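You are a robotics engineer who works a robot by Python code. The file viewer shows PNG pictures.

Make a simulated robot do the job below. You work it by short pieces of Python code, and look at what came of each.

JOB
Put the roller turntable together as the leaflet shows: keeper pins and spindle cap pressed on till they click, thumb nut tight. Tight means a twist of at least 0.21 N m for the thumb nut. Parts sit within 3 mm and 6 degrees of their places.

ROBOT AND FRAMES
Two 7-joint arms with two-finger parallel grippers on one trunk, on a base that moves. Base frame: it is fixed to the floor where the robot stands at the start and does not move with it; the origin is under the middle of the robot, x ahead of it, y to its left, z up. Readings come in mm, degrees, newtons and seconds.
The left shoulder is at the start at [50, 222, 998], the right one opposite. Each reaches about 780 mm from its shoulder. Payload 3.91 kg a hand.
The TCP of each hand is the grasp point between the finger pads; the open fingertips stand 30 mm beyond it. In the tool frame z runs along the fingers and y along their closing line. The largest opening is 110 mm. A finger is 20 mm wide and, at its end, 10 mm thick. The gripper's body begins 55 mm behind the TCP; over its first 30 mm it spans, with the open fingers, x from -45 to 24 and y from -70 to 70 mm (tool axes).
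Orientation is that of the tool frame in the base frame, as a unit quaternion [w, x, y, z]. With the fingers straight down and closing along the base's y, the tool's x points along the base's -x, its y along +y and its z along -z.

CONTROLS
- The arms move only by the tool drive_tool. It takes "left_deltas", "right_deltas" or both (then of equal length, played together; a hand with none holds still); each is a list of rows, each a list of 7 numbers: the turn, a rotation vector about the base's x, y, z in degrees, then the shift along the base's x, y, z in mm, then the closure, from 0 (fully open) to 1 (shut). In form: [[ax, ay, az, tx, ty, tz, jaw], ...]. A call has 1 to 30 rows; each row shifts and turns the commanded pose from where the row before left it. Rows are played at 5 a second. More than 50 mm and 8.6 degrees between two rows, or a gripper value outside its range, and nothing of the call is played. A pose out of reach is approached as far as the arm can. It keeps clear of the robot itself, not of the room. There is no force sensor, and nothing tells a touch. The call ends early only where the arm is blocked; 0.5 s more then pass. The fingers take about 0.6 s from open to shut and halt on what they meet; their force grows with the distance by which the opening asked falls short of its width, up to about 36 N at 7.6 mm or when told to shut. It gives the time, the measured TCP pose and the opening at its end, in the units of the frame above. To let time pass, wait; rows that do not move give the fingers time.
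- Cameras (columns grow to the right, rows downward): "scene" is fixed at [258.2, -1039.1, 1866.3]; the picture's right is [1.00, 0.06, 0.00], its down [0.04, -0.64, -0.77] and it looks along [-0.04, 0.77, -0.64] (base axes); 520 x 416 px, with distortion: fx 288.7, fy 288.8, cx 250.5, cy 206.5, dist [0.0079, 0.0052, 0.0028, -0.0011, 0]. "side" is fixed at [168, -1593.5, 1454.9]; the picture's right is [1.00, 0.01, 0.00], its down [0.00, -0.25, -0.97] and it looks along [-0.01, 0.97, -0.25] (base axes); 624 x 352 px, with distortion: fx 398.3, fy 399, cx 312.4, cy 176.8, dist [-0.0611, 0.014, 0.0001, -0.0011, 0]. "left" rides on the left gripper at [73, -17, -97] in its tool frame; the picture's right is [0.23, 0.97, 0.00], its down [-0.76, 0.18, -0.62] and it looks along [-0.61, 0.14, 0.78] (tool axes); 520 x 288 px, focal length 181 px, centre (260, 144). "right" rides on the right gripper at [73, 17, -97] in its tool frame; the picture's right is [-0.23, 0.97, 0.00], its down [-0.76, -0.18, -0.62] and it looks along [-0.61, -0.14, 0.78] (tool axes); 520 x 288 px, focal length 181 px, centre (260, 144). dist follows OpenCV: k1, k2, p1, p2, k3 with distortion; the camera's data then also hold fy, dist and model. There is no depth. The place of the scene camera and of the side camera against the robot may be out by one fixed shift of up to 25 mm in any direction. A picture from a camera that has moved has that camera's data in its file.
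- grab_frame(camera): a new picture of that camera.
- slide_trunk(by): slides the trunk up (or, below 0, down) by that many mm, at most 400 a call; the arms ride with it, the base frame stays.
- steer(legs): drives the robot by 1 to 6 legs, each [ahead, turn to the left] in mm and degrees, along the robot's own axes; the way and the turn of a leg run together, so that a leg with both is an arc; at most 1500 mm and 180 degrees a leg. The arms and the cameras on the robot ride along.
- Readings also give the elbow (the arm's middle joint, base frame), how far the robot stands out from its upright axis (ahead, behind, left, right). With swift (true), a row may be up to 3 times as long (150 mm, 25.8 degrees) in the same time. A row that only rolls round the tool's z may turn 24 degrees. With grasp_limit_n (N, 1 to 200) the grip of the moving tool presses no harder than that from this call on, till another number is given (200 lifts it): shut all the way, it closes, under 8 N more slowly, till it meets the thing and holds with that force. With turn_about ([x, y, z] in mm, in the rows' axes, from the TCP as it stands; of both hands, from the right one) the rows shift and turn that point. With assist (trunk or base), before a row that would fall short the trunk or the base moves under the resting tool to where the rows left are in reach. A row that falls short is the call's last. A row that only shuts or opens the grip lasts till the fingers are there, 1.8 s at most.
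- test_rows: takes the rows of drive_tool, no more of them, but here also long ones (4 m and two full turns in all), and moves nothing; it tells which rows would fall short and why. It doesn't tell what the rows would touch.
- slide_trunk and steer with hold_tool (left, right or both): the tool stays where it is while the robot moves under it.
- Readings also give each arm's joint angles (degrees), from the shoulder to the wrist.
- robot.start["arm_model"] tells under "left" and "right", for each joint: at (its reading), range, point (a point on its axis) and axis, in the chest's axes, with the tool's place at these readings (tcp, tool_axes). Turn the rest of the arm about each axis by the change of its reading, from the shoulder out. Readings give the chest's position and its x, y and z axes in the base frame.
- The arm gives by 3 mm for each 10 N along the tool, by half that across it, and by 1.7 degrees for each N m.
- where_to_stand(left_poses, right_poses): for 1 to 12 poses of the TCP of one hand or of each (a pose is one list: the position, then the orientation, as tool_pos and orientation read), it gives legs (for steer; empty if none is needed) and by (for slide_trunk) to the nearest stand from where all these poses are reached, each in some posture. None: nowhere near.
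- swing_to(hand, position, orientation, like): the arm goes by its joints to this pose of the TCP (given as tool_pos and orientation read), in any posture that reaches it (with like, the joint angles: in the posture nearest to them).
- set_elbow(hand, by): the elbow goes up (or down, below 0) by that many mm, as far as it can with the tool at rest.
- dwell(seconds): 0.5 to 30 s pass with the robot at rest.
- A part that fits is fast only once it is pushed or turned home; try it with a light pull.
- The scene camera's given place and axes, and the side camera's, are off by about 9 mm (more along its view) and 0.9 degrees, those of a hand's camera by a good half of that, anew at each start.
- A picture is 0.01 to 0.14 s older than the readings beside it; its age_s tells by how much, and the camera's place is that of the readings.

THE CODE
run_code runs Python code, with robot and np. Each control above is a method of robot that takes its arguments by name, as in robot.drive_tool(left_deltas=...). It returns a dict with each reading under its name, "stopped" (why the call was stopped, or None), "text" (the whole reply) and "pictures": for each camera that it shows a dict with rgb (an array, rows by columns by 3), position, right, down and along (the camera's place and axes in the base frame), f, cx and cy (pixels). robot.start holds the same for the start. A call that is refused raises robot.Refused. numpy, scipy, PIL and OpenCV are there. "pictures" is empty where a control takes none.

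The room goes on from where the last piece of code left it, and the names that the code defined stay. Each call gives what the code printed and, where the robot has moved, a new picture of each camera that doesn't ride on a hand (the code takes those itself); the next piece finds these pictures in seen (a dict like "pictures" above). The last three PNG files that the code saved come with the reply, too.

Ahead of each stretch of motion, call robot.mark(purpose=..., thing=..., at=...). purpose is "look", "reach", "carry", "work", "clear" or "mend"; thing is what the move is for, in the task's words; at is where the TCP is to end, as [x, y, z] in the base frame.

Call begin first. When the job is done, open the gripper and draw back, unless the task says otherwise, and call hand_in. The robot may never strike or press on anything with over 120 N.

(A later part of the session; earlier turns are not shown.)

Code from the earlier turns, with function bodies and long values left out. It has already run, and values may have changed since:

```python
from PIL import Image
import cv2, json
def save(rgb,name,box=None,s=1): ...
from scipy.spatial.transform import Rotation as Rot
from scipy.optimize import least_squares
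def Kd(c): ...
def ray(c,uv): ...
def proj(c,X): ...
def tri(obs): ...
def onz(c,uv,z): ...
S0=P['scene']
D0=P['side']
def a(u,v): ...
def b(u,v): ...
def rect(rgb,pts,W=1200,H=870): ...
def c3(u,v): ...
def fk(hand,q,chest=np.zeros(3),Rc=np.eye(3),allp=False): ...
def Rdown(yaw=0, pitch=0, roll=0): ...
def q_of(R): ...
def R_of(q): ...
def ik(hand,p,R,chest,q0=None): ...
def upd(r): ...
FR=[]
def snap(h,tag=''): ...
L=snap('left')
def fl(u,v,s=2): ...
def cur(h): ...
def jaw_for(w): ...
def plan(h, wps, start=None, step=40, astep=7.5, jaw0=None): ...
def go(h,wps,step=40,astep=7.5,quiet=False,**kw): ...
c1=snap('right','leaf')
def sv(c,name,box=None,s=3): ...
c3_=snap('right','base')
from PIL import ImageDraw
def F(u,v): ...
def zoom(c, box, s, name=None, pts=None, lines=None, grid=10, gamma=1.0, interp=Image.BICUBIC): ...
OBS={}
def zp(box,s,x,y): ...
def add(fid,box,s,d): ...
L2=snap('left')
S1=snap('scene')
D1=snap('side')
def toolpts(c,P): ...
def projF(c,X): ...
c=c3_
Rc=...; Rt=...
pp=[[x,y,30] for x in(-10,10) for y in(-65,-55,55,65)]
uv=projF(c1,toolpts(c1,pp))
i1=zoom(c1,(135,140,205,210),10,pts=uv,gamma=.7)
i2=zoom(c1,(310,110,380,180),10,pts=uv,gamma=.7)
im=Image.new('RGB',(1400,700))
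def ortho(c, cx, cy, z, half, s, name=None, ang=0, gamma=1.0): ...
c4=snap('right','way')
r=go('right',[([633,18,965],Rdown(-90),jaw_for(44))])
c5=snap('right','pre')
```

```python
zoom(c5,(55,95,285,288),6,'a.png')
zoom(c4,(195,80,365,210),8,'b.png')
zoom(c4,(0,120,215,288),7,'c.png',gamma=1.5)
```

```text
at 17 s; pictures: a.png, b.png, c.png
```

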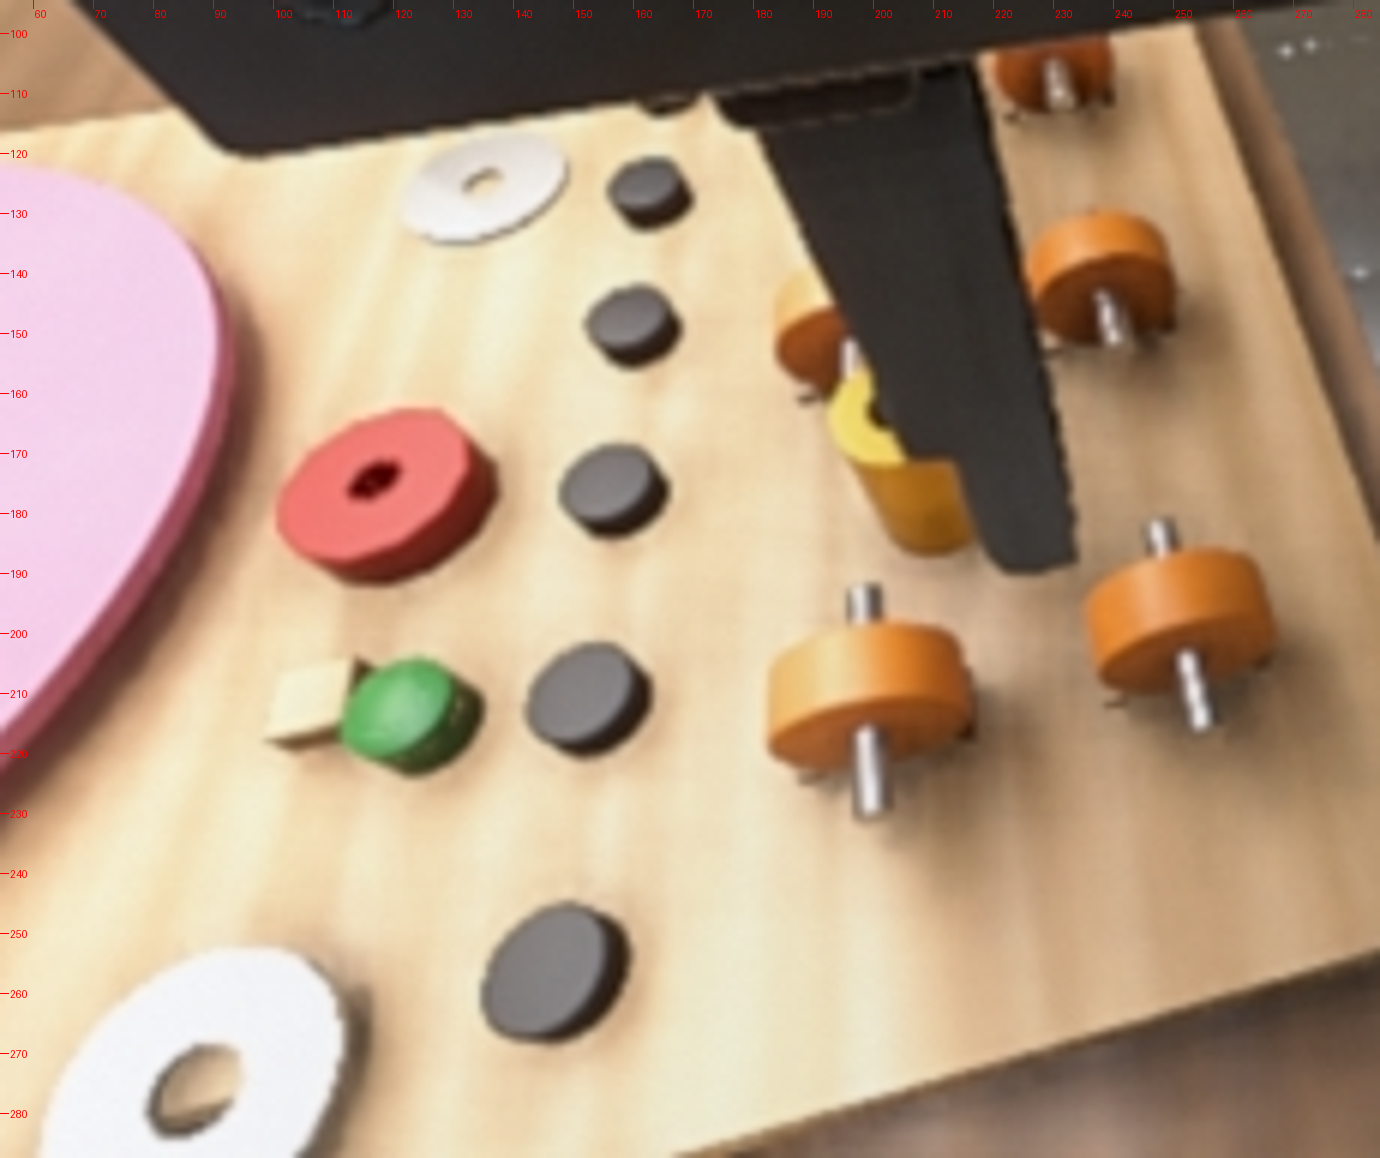

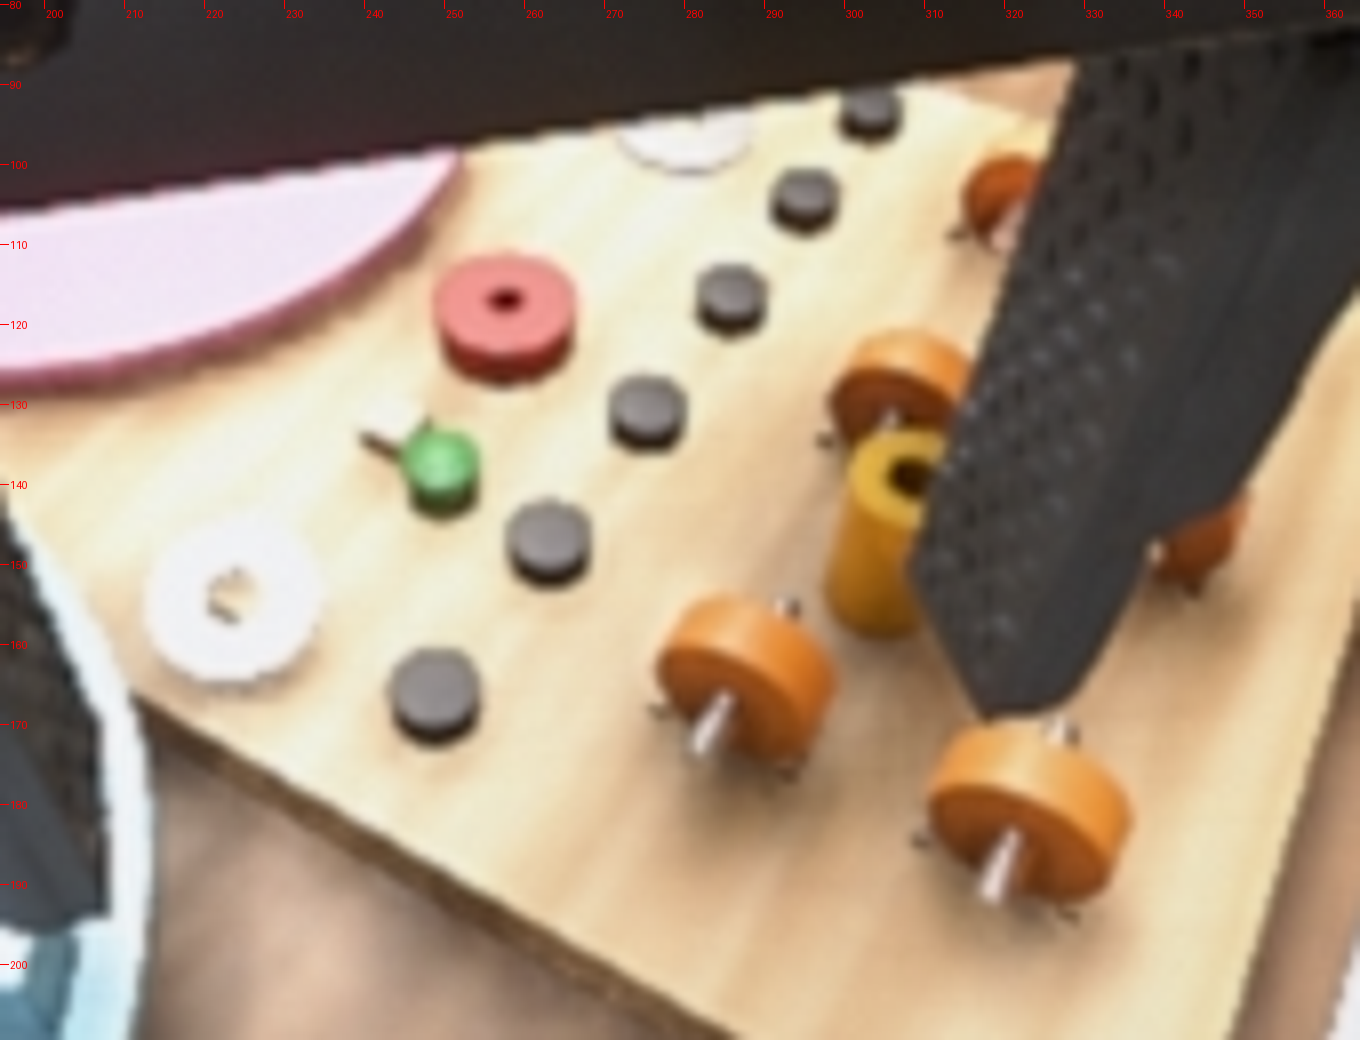

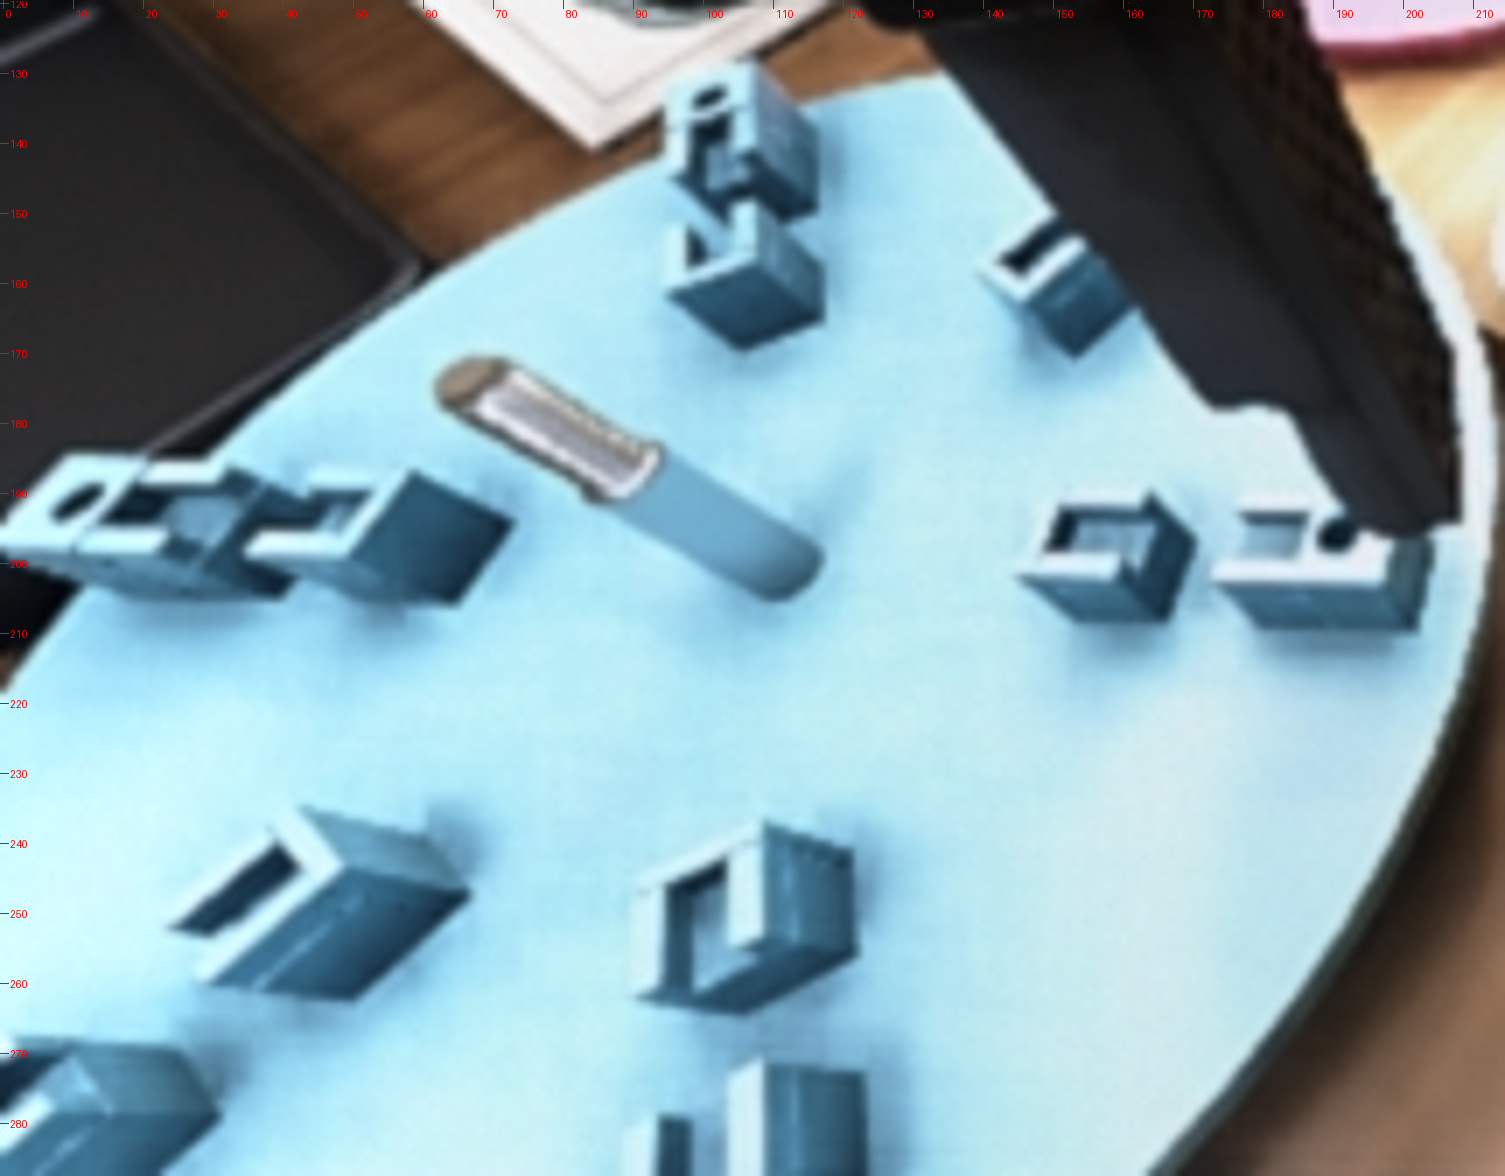

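```python
from scipy.ndimage import map_coordinates, label
def flipped(c): return np.asarray(c['rgb'])[::-1,::-1].astype(float)
def blob(c,uv,rad,fn=lambda im:-im[...,0],s=6):
    im=flipped(c);g=np.arange(-rad*s,rad*s+1)/s
    U,V=np.meshgrid(uv[0]+g,uv[1]+g)
    a_=map_coordinates(fn(im),[V,U],order=3,mode='nearest')
    n=len(g)//2;fg=np.median(a_[n-s:n+s+1,n-s:n+s+1]);bg=np.median(np.r_[a_[0],a_[-1],a_[:,0],a_[:,-1]])
    m=a_>(fg+bg)/2;lab,_=label(m);m=lab==lab[n,n]
    from scipy.ndimage import binary_fill_holes
    m=binary_fill_holes(m)
    return (U[m].mean(),V[m].mean())
add(9,(55,95),6,{'pin0':(555,973),'pin1':(588,699),'pin2':(614,491),'pin3':(633,326),'pin4':(650,193),'nut':(374,480),'wwash':(194,1089),'cap':(398,712),'swash':(484,184),'bNL':(0,0)})
OBS['bNL']={9:(306.3,246.6),8:(339.5,238.2)}
add(8,(195,80),8,{'pin0':(435,696),'pin1':(549,543),'pin2':(648,413),'pin3':(731,299),'pin4':(805,201),'nut':(506,299),'wwash':(232,595),'cap':(440,463),'sleeve':(912,478)})
add(8,(0,120),7,{'hB':(1336,535),'hD':(709,97),'hE':(80,501),'sp':(470,382)})
for i in range(6):
    for fid,uv in OBS['pin%d'%i].items():
        rad={1:5,4:12,8:9,9:15}[fid]
        if fid==9 and i>=2: rad=11
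        n=blob(FR[fid],uv,rad);OBS['pin%d'%i][fid]=n
for c in FR:
    if c['hand'] in('left','right'):
        c['Rrep']=Rot.from_matrix(np.array([c['right'],c['down'],c['along']]).T);c['prep']=np.array(c['position'],float)
NOM={'right':(np.array([73.3,17.3,-97.]),Rot.from_matrix(np.array([[-0.2293,0.9734,0],[-0.7604,-0.1791,-0.6243],[-0.6076,-0.1431,0.7812]]).T))}
def campose(c,ex,d=np.zeros(6),src='cam'):
    pn,Rn=NOM[c['hand']]
    if src=='cam': Rt=c['Rrep']*Rn.inv();pt=c['prep']-Rt.apply(pn)
    elif src=='tool': Rt=R_of(c['tq']);pt=c['tp']
    Rt=Rot.from_rotvec(np.radians(d[3:]))*Rt;pt=pt+d[:3]
    return pt+Rt.apply(pn+ex[:3]),(Rt*Rot.from_rotvec(np.radians(ex[3:6]))*Rn).as_matrix()
def pj(pose,X,f=181.3):
    Xc=(np.atleast_2d(X)-pose[0])@pose[1]
    return np.c_[259.5-f*Xc[:,0]/Xc[:,2],143.5-f*Xc[:,1]/Xc[:,2]]
def ba(src,sp=0.5,sr=0.15,freef=False):
    names=[k for k,o in OBS.items() if len(o)>1];fids=sorted({i for k in names for i in OBS[k]})
    X0=[tri([(FR[i],F(*uv)) for i,uv in OBS[k].items()])[0] for k in names]
    def un(x): return x[:7],x[7:7+6*len(fids)].reshape(-1,6),x[7+6*len(fids):].reshape(-1,3)
    def f(x):
        ex,ds,X=un(x);ps={i:campose(FR[i],ex,ds[j],src) for j,i in enumerate(fids)};r=[]
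        for k,Xk in zip(names,X):
            for i,uv in OBS[k].items(): r+=list((pj(ps[i],Xk,181.3+ex[6])[0]-uv)/(0.15 if k[:3]=='pin' else 0.4))
        return np.r_[r,(ds/[sp,sp,sp,sr,sr,sr]).ravel(),ex/[6,6,6,.7,.7,.7,3 if freef else .01]]
    s=least_squares(f,np.r_[np.zeros(7+6*len(fids)),np.ravel(X0)],loss='soft_l1',f_scale=2)
    ex,ds,X=un(s.x);sd=np.sqrt(np.diag(np.linalg.inv(s.jac.T@s.jac)))
    print(src,'cost',round(s.cost,1),len(s.fun),'ex',np.round(ex,2).tolist(),'sd',np.round(sd[:7],2).tolist());print(np.round(ds,2).tolist())
    return ex,dict(zip(fids,ds)),dict(zip(names,X))
for src in('cam','tool'):
    ba(src,0.01,0.003);ba(src,freef=True);ex,ds,XX=ba(src)
    print({k:np.round(v,1).tolist() for k,v in XX.items()})
```

```text
cam cost 28.0 129 ex [-5.74, -3.57, -1.18, -0.65, 0.02, 1.1, -0.0] sd [0.63, 0.55, 5.88, 0.07, 0.11, 0.18, 0.01]
[[0.0, 0.0, 0.0, 0.0, -0.0, 0.0], [0.0, -0.0, 0.0, -0.0, -0.0, 0.0], [-0.0, 0.0, -0.0, 0.0, 0.0, -0.0], [0.0, -0.0, 0.0, -0.0, -0.0, -0.0]]
cam cost 10.8 129 ex [-4.8, -0.21, 0.15, -0.25, -0.34, 0.46, -0.05] sd [1.71, 1.4, 6.0, 0.18, 0.22, 0.48, 1.02]
[[0.1, 0.01, 0.0, -0.01, -0.07, 0.07], [0.19, -0.08, -0.21, 0.03, -0.05, -0.02], [-0.44, 0.35, 0.05, -0.01, 0.08, -0.11], [0.12, -0.27, 0.15, 0.06, -0.05, 0.04]]
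cam cost 10.8 129 ex [-4.74, -0.18, 0.15, -0.25, -0.35, 0.45, -0.0] sd [1.2, 1.27, 6.0, 0.18, 0.21, 0.41, 0.01]
[[0.1, 0.02, 0.01, -0.01, -0.07, 0.07], [0.19, -0.08, -0.2, 0.03, -0.05, -0.02], [-0.44, 0.35, 0.05, -0.01, 0.08, -0.11], [0.12, -0.27, 0.15, 0.06, -0.05, 0.04]]
{'pin0': [736.8, 42.8, 878.9], 'pin1': [737.0, 2.8, 878.7], 'pin2': [736.9, -36.9, 878.8], 'pin3': [737.2, -77.2, 878.2], 'pin4': [737.3, -117.2, 877.9], 'pin5': [737.6, -157.6, 877.3], 'nut': [776.3, -45.2, 886.2], 'sleeve': [679.3, -22.1, 909.2], 'wwash': [778.0, 46.6, 885.9], 'cap': [764.1, -0.4, 884.3], 'hB': [750.3, 124.1, 927.7], 'hE': [912.2, 215.6, 928.1], 'sp': [831.8, 169.8, 967.2], 'hD': [913.7, 122.3, 926.2], 'swash': [777.5, -133.3, 875.6], 'bNL': [601.7, 68.2, 880.5]}
tool cost 14.0 129 ex [-4.54, 1.61, 1.59, 0.08, -0.48, -0.01, -0.0] sd [0.63, 0.51, 5.99, 0.06, 0.11, 0.18, 0.01]
[[0.0, -0.0, 0.0, -0.0, -0.0, -0.0], [-0.0, -0.0, -0.0, -0.0, 0.0, -0.0], [0.0, 0.0, 0.0, 0.0, -0.0, 0.0], [-0.0, 0.0, -0.0, -0.0, 0.0, 0.0]]
tool cost 8.7 129 ex [-5.44, -0.44, 0.19, -0.14, -0.24, 0.19, -0.35] sd [1.68, 1.37, 6.0, 0.18, 0.21, 0.46, 1.01]
[[0.06, -0.02, 0.01, -0.02, -0.04, -0.01], [-0.06, -0.11, -0.22, -0.01, 0.01, -0.05], [0.13, 0.24, 0.26, 0.02, -0.04, -0.01], [-0.14, -0.1, -0.05, 0.03, 0.0, 0.06]]
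tool cost 8.8 129 ex [-5.03, -0.24, 0.2, -0.15, -0.26, 0.1, -0.0] sd [1.19, 1.25, 6.0, 0.18, 0.21, 0.39, 0.01]
[[0.06, -0.0, 0.01, -0.0, -0.04, -0.01], [-0.06, -0.13, -0.21, -0.02, 0.01, -0.05], [0.13, 0.25, 0.28, 0.02, -0.04, -0.02], [-0.13, -0.11, -0.08, 0.03, 0.01, 0.08]]
{'pin0': [738.1, 42.1, 878.5], 'pin1': [738.4, 2.0, 878.3], 'pin2': [738.5, -37.7, 878.4], 'pin3': [738.9, -78.1, 877.7], 'pin4': [739.1, -118.1, 877.5], 'pin5': [739.5, -158.6, 876.9], 'nut': [777.9, -45.8, 885.8], 'sleeve': [680.7, -23.2, 908.7], 'wwash': [779.2, 46.0, 885.6], 'cap': [765.5, -1.1, 884.0], 'hB': [751.1, 123.6, 927.5], 'hE': [912.2, 215.5, 928.0], 'sp': [832.1, 169.5, 967.1], 'hD': [914.2, 122.3, 926.1], 'swash': [779.3, -133.9, 875.2], 'bNL': [602.5, 66.9, 879.7]}
at 17 s; pictures: none, as the robot has not moved
```

```python
def edges(c,uv,nr,rng=2.5,sign=None,chan=None,sig=None):
    im=c.get('_f')
    if im is None:
        from scipy.ndimage import spline_filter
        f_=flipped(c);im=c['_f']=[spline_filter(f_[...,k],3) for k in range(3)]
    t=np.arange(-rng-.5,rng+.51,.1);tg=np.c_[-nr[:,1],nr[:,0]]
    prof=0
    for o in(-.7,0,.7):
        Pp=uv[:,None,:]+t[None,:,None]*nr[:,None,:]+o*tg[:,None,:]
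        prof=prof+np.stack([map_coordinates(im[k],[Pp[...,1],Pp[...,0]],order=3,prefilter=False,mode='nearest') for k in range(3)],-1)/3
    g=prof[:,10:]-prof[:,:-10];tt=t[5:-5]
    if chan is None: m=np.linalg.norm(g,axis=-1)
    else:
        m=g@np.array(chan,float)
        m=np.abs(m) if sign is None else m*np.reshape(sign,(-1,1))
    mw=m*np.exp(-.5*(tt/(sig or rng*1.2))**2)
    ism=np.zeros_like(m,bool);ism[:,1:-1]=(m[:,1:-1]>=m[:,:-2])&(m[:,1:-1]>=m[:,2:])
    i=np.argmax(np.where(ism,mw,-1),1);k=np.arange(len(i));ok=ism[k,i]
    ok&=(uv[:,0]>2)&(uv[:,0]<517)&(uv[:,1]>2)&(uv[:,1]<285)
    return tt[i],np.where(ok,m[k,i],0)
def toolcam(ex,h='right'):
    pn,Rn=NOM[h];return pn+ex[:3],(Rot.from_rotvec(np.radians(ex[3:6]))*Rn).as_matrix()
FT={4:{(-10,55):(186.5,174),(10,55):(186,198.5),(-10,-55):(324.3,147),(10,-55):(335.3,165.7)},
    8:{(-10,40):(207,168.5),(10,40):(207.7,194),(-10,-40):(307.5,150.7),(10,-40):(317,169.3)},
    9:{(10,22):(233.7,187.5),(-10,-22):(287,154.5),(10,-22):(295.5,174.3)}}
def f(x):
    ps=toolcam(x);r=[]
    for fid,d in FT.items():
        for (a_,b_),uv in d.items(): r+=list(pj(ps,[a_/10*x[6],b_+np.sign(b_)*x[7],30])[0]-uv)
    return np.r_[np.array(r)/.4,(x[3:6]-ex[3:6])/[.18,.2,.39],(x[6]-10)/1,x[7]/1]
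s=least_squares(f,np.r_[ex[:6],10,0]);print(np.round(s.x,2).tolist(),np.round(s.fun,1),np.round(np.sqrt(np.diag(np.linalg.inv(s.jac.T@s.jac))),2).tolist())
exf=s.x.copy()
def fingerlines(c,ex):
    ps=toolcam(ex,c['hand']);w=c['w']/2;L_=[]
    for sg in(1,-1):
        L_.append(pj(ps,[[10,sg*w,-40],[10,sg*w,30],[-10,sg*w,30],[-10,sg*w,-40]]).tolist())
        L_.append(pj(ps,[[10,sg*w,30],[10,sg*(w+10),30]]).tolist())
    return L_
zoom(c5,(170,85,370,200),7,'a.png',lines=fingerlines(c5,exf),gamma=.6)
zoom(c1,(110,75,410,210),5,'b.png',lines=fingerlines(c1,exf),gamma=.6)
```

```text
[-4.27, 0.63, 6.53, -0.06, -0.28, -0.04, 9.67, 1.17] [-0.  -0.3 -0.  -1.1 -0.2 -0.7  0.2  0.5 -0.7  3.4  1.  -1.7  0.  -1.7  1.   1.2 -0.   0.7 -0.4 -1.  -0.9  0.7  0.5 -0.1 -0.4 -0.3  1.2] [0.64, 0.52, 0.86, 0.17, 0.2, 0.14, 0.12, 0.3]
at 17 s; pictures: a.png, b.png
```

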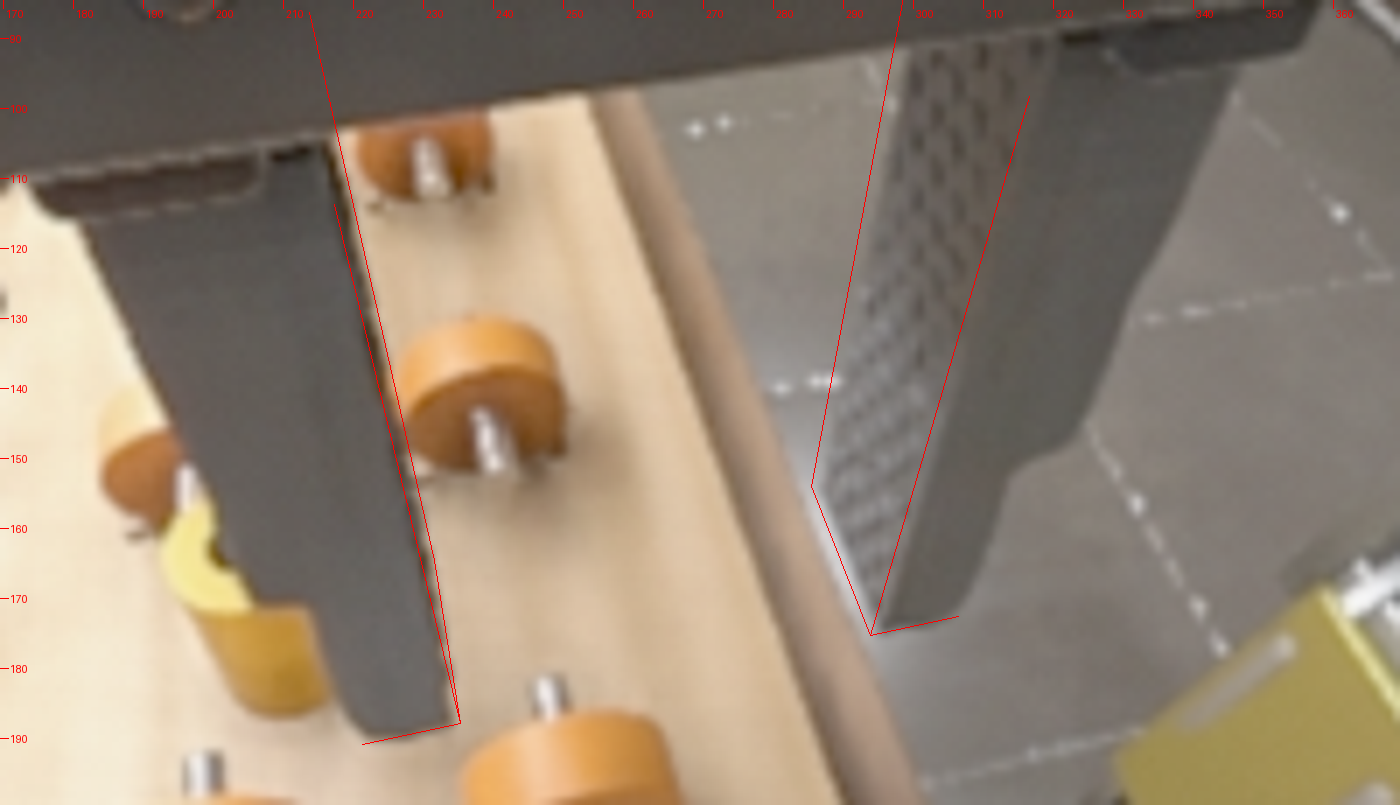

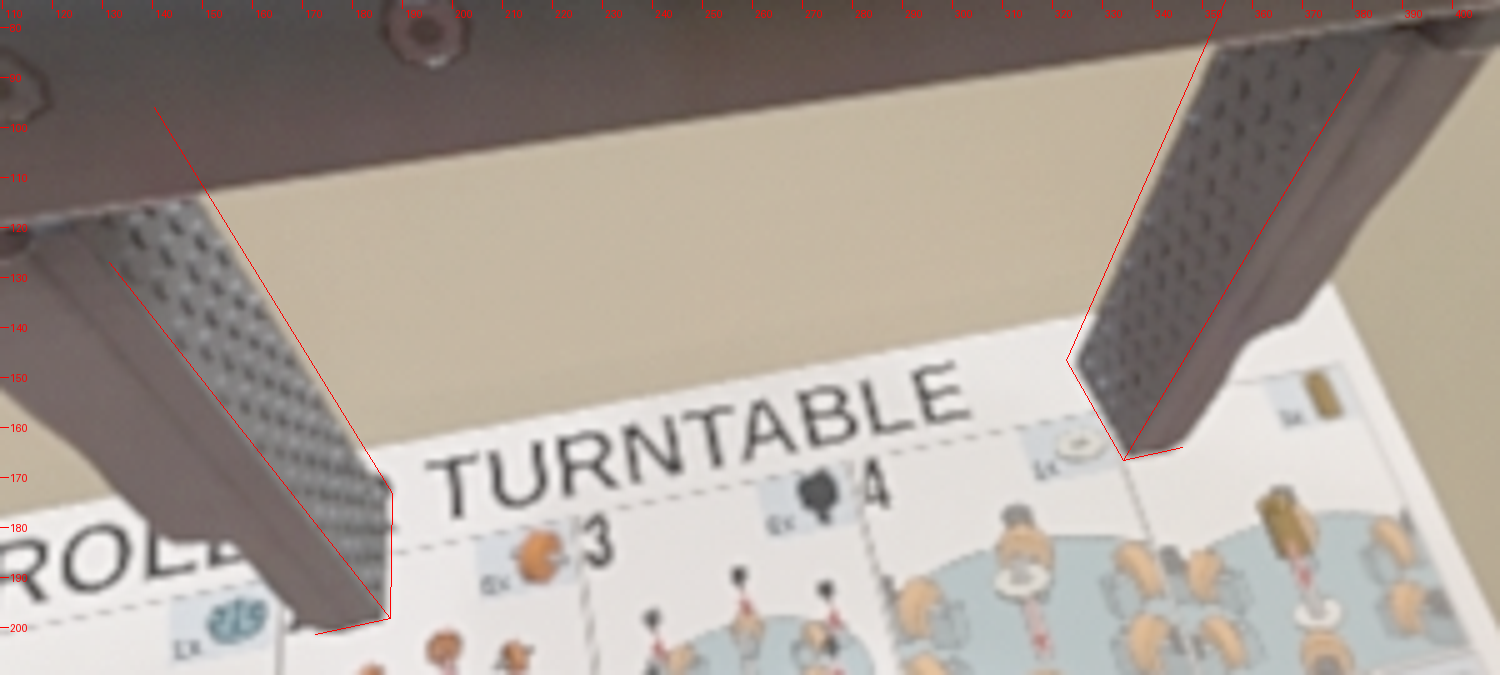

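```python
PAR={};PRI={}
def setp(**kw):
    for k,v in kw.items(): PAR[k]=float(v)
def rz(a):
    c_,s_=np.cos(np.radians(a)),np.sin(np.radians(a));return np.array([[c_,-s_,0],[s_,c_,0],[0,0,1.]])
class Cyl:
    # fn(P)->(origin,Rmat (3rd col = axis),r,z0,z1)
    def __init__(s,fn,ends=(0,1),sides=True,solid=True,sil=False): s.fn=fn;s.ends=ends;s.sides=sides;s.solid=solid;s.sil=sil
    def pts(s,P,sp):
        o,Rm,r,z0,z1=s.fn(P)
        return o+np.c_[r*np.cos(sp[:,0]),r*np.sin(sp[:,0]),z0+(z1-z0)*sp[:,1]]@Rm.T
    def spec(s,P,cam,ds):
        o,Rm,r,z0,z1=s.fn(P);n=int(np.clip(2*np.pi*r/ds,10,200));a_=np.arange(n)*2*np.pi/n;A=[];B=[]
        cl=Rm.T@(cam-o);d=np.hypot(cl[0],cl[1])
        for e in s.ends:
            aa=a_
            if s.sil:
                fs=(cl[0]*np.cos(aa)+cl[1]*np.sin(aa))>r;fe=(cl[2]<z0) if e==0 else (cl[2]>z1)
                aa=aa[fs!=fe]
            A.append(np.c_[aa,np.full(len(aa),e)]);B.append(np.c_[aa+.01,np.full(len(aa),e)])
        if s.sides and d>r*1.02:
            m=max(1,int(abs(z1-z0)/ds));fr=(np.arange(m)+.5)/m
            for sg in(1,-1):
                an=np.arctan2(cl[1],cl[0])+sg*np.arccos(r/d);A.append(np.c_[np.full(m,an),fr]);B.append(np.c_[np.full(m,an),fr+.01])
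        if not A: return np.zeros((0,2)),np.zeros((0,2))
        return np.vstack(A),np.vstack(B)
    def hit(s,P,cam,X,m=-.15):
        if not s.solid: return np.zeros(len(X),bool)
        o,Rm,r,z0,z1=s.fn(P);r=r+m;z0=z0-m;z1=z1+m;c_=Rm.T@(cam-o);d=(X-o)@Rm-c_
        A=d[:,0]**2+d[:,1]**2+1e-12;B=c_[0]*d[:,0]+c_[1]*d[:,1];C=c_[0]**2+c_[1]**2-r*r;D=B*B-A*C;q=np.sqrt(np.maximum(D,0))
        ta=(z0-c_[2])/(d[:,2]+1e-12);tb=(z1-c_[2])/(d[:,2]+1e-12)
        lo=np.maximum(np.maximum((-B-q)/A,np.minimum(ta,tb)),0);hi=np.minimum(np.minimum((-B+q)/A,np.maximum(ta,tb)),1)
        return (D>0)&(hi>lo)
def boxhit(o,Rm,lo,hi,cam,X,m=-.15):
    c_=Rm.T@(cam-o);d=(X-o)@Rm-c_+1e-12;ta=(np.array(lo)-m-c_)/d;tb=(np.array(hi)+m-c_)/d
    return np.minimum(np.maximum(ta,tb).min(1),1)>np.maximum(np.minimum(ta,tb).max(1),0)
class Poly:
    # fn(P)->(origin,Rmat,verts,boxes)
    def __init__(s,fn,ed): s.fn=fn;s.ed=ed
    def pts(s,P,sp):
        o,Rm,V,_=s.fn(P);i=sp[:,0].astype(int);j=sp[:,1].astype(int)
        return o+(V[i]+(V[j]-V[i])*sp[:,2:3])@Rm.T
    def spec(s,P,cam,ds):
        o,Rm,V,_=s.fn(P);A=[]
        for i,j in s.ed:
            ln=np.linalg.norm(V[j]-V[i])
            if ln<3: continue
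            m=max(1,int((ln-2)/ds));fr=(1+(ln-2)*(np.arange(m)+.5)/m)/ln;A.append(np.c_[np.full(m,i),np.full(m,j),fr])
        A=np.vstack(A);return A,A+[0,0,.01]
    def hit(s,P,cam,X,m=-.15):
        o,Rm,V,bx=s.fn(P);h=np.zeros(len(X),bool)
        for lo,hi in bx: h|=boxhit(o,Rm,lo,hi,cam,X,m)
        return h
I3=np.eye(3)
def vcyl(n,r,h,**kw):  # top at n_z
    return Cyl(lambda P:(np.array([P[n+'_x'],P[n+'_y'],P[n+'_z']]),I3,P[r],-P[h],0),**kw)
def vhole(n,r): return Cyl(lambda P:(np.array([P[n+'_x'],P[n+'_y'],P[n+'_z']]),I3,P[r],-1,0),ends=(1,),sides=False,solid=False)
RX=np.array([[0,0,1],[1,0,0],[0,1,0.]])
def roller(n):
    fr=lambda P:(np.array([P[n+'_x'],P[n+'_y'],P[n+'_z']]),rz(P[n+'_a'])@Rot.from_euler('y',P.get(n+'_t',0),degrees=True).as_matrix()@RX)
    return [Cyl(lambda P:(*fr(P),P['rol_r'],-P['rol_w']/2,P['rol_w']/2)),Cyl(lambda P:(*fr(P),P['ax_r'],-P['ax_l']/2,P['ax_l']/2),sil=True)]
def bframe(P,k=0,b='B'): return np.array([P[b+'_x'],P[b+'_y'],P[b+'_z']]),rz(P[b+'_a']+60*k)
def post(k,outer,b='B'):
    def fn(P):
        ro,rc,rs=(P['po_0'],P['po_1'],P['po_s']) if outer else (P['pi_1'],P['pi_0'],P['pi_s'])
        w=P['p_w']/2;s_=P['s_w']/2;h=-P['p_h'];d=-P['s_d']
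        V=np.array([[ro,w,0],[rc,w,0],[rc,-w,0],[ro,-w,0],[ro,-s_,0],[rs,-s_,0],[rs,s_,0],[ro,s_,0],[ro,w,h],[rc,w,h],[rc,-w,h],[ro,-w,h],[ro,-s_,d],[rs,-s_,d],[rs,s_,d],[ro,s_,d]])
        a0,a1=min(ro,rc),max(ro,rc)
        bx=[([a0,-w,h],[a1,w,d]),([a0,s_,h],[a1,w,0]),([a0,-w,h],[a1,-s_,0]),([min(rs,rc),-w,h],[max(rs,rc),w,0])]
        return (*bframe(P,k,b),V,bx)
    ed=[(0,1),(1,2),(2,3),(3,4),(4,5),(5,6),(6,7),(7,0),(0,8),(1,9),(2,10),(3,11),(8,9),(9,10),(10,11),(11,8),(12,13),(13,14),(14,15),(15,12),(4,12),(7,15)]
    return Poly(fn,ed)
def holec(k,b='B'):
    def fn(P):
        o,Rm=bframe(P,k,b);return o+Rm[:,0]*P['h_R'],Rm,P['h_r'],-1,0
    return Cyl(fn,ends=(1,),sides=False,solid=False)
def base(b='B'):
    return [post(k,o,b) for k in range(6) for o in(0,1)]+[holec(k,b) for k in range(6)]+[
     Cyl(lambda P:(*bframe(P,0,b),P['d_r'],-P['p_h']-P['d_t'],-P['p_h']),sides=False,ends=(1,)),
     Cyl(lambda P:(*bframe(P,0,b),P['sp_r'],-P['p_h'],P['sp_h']),ends=(0,)),Cyl(lambda P:(*bframe(P,0,b),P['th_r'],P['sp_h'],P['th_h']),ends=(1,),sil=True)]
OBJ={'B':base()}
def setx(n,X,**kw):
    for k,v in zip('xyz',X): PAR[n+'_'+k]=float(v)
    for k,v in kw.items(): PAR[n+'_'+k]=float(v)
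def getx(n): return np.array([PAR[n+'_'+k] for k in 'xyz'])
for i in range(6):
    setx('pin%d'%i,XX['pin%d'%i]+[0,0,-6.3+3]);OBJ['pin%d'%i]=[vcyl('pin%d'%i,'pin_r','pin_h',sil=True)]
setp(pin_r=8,pin_h=6,rol_r=15,rol_w=12,ax_r=2.5,ax_l=35,po_0=75,po_1=100,po_s=87,pi_0=47,pi_1=61,pi_s=50,p_w=14,s_w=6.5,p_h=19,s_d=6,h_R=92.5,h_r=3,d_r=105,d_t=5,sp_r=4,sp_h=15,th_r=3.5,th_h=40)
setx('B',[832,169.5,921],a=29.5)
for n,(x,y) in {'r00':(690,18),'r01':(690,-60),'r02':(691,-137),'r10':(640,18),'r11':(640,-60),'r12':(641,-137)}.items():
    setx(n,[x,y,878],a=90);OBJ[n]=roller(n)
for i,v in enumerate([-4.5,.3,6.5,-.1,-.27,0]): PAR['right_e%d'%i]=v
def getex(P,h): return np.array([P[h+'_e%d'%i] for i in range(6)])
def fpose(P,c,tool=False):
    e=getex(P,c['hand'])
    if tool: return toolcam(e,c['hand'])
    pt,Rt=tpose(P,c);pn,Rn=toolcam(e,c['hand']);return pt+Rt@pn,Rt@Rn
def tpose(P,c):
    if '_tp' not in c:
        pn,Rn=NOM[c['hand']];Rt=c['Rrep']*Rn.inv();pt=c['prep']-Rt.apply(pn);R2=R_of(c['tq'])
        c['_tp']=((pt+c['tp'])/2,(Rot.from_rotvec(.5*(Rt*R2.inv()).as_rotvec())*R2).as_matrix())
    pt,Rt=c['_tp'];k='f%d_'%c['id']
    if k+'0' in P:
        d=np.array([P[k+str(i)] for i in range(6)]);return pt+d[:3],cv2.Rodrigues(np.radians(d[3:]))[0]@Rt
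    return pt,Rt
def griphit(c,cam,X):  # in tool frame
    w=c['w']/2;h=boxhit(np.zeros(3),I3,[-45,-75,-85],[26,75,-53],cam,X,0)
    for sg in(1,-1):
        for lo,hi in(([-10.5,w,-60],[10.5,w+11,30]),([-11.5,w+3,-60],[11.5,w+19,12]),([-12,w+3,-60],[12,w+23,-20])):
            ys=sorted([sg*lo[1],sg*hi[1]]);h|=boxhit(np.zeros(3),I3,[lo[0],ys[0],lo[2]],[hi[0],ys[1],hi[2]],cam,X,.8)
    return h
def sample(c,names,P=None,ds=1.6,occ=None):
    # c['objs']: world objects present; c['held']: objects given in the tool frame
    P=P or PAR;out=[];pw=fpose(P,c);pt_=fpose(P,c,True);tp,tR=tpose(P,c);held=c.get('held',[])
    for n in names:
        tl=n in held;ps=pt_ if tl else pw
        for pr in OBJ[n]:
            A,B=pr.spec(P,ps[0],ds)
            if len(A)==0: continue
            X=pr.pts(P,A);uv=pj(ps,X);tg=pj(ps,pr.pts(P,B))-uv
            ok=(((X-ps[0])@ps[1])[:,2]>20)&(uv[:,0]>1)&(uv[:,0]<518)&(uv[:,1]>1)&(uv[:,1]<286)
            if not ok.any(): continue
            Xw=X@tR.T+tp if tl else X;Xt=X if tl else (X-tp)@tR
            ok&=~griphit(c,pt_[0],Xt)
            for m in list(c['objs'])+list(held):
                for q in OBJ[m]:
                    if not ok.any(): break
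                    mg=-.15 if m==n else .5
                    ok&=~(q.hit(P,pt_[0],Xt,mg) if m in held else q.hit(P,pw[0],Xw,mg))
            if 'mask' in c: ok&=~c['mask'](uv)
            if ok.any():
                tg=tg[ok]/np.linalg.norm(tg[ok],axis=1)[:,None];out.append(dict(c=c,n=n,pr=pr,sp=A[ok],uv=uv[ok],nr=np.c_[-tg[:,1],tg[:,0]],tl=tl))
    return out
def show(c,box,s,name,names=None,gamma=1.0):
    S=sample(c,names or list(c['objs'])+c.get('held',[]),ds=.9);im=zoom(c,box,s,gamma=gamma);d=ImageDraw.Draw(im)
    for e in S:
        for u,v in e['uv']:
            x,y=(u-box[0]+.5)*s,(v-box[1]+.5)*s;d.rectangle([x-.5,y-.5,x+.5,y+.5],fill=(0,255,0) if e['tl'] else (255,0,60))
    if name: im.save(name)
    return im
PRESENT=list(OBJ)
for i in(1,4,8,9): FR[i]['objs']=list(PRESENT)
FR[1]['objs'].remove('B')
show(FR[9],(130,95,285,275),7,'a.png');show(FR[8],(0,120,350,288),4.4,'b.png');show(FR[4],(175,90,520,288),4.4,'c.png')
```

```text
at 17 s; pictures: a.png, b.png, c.png
```

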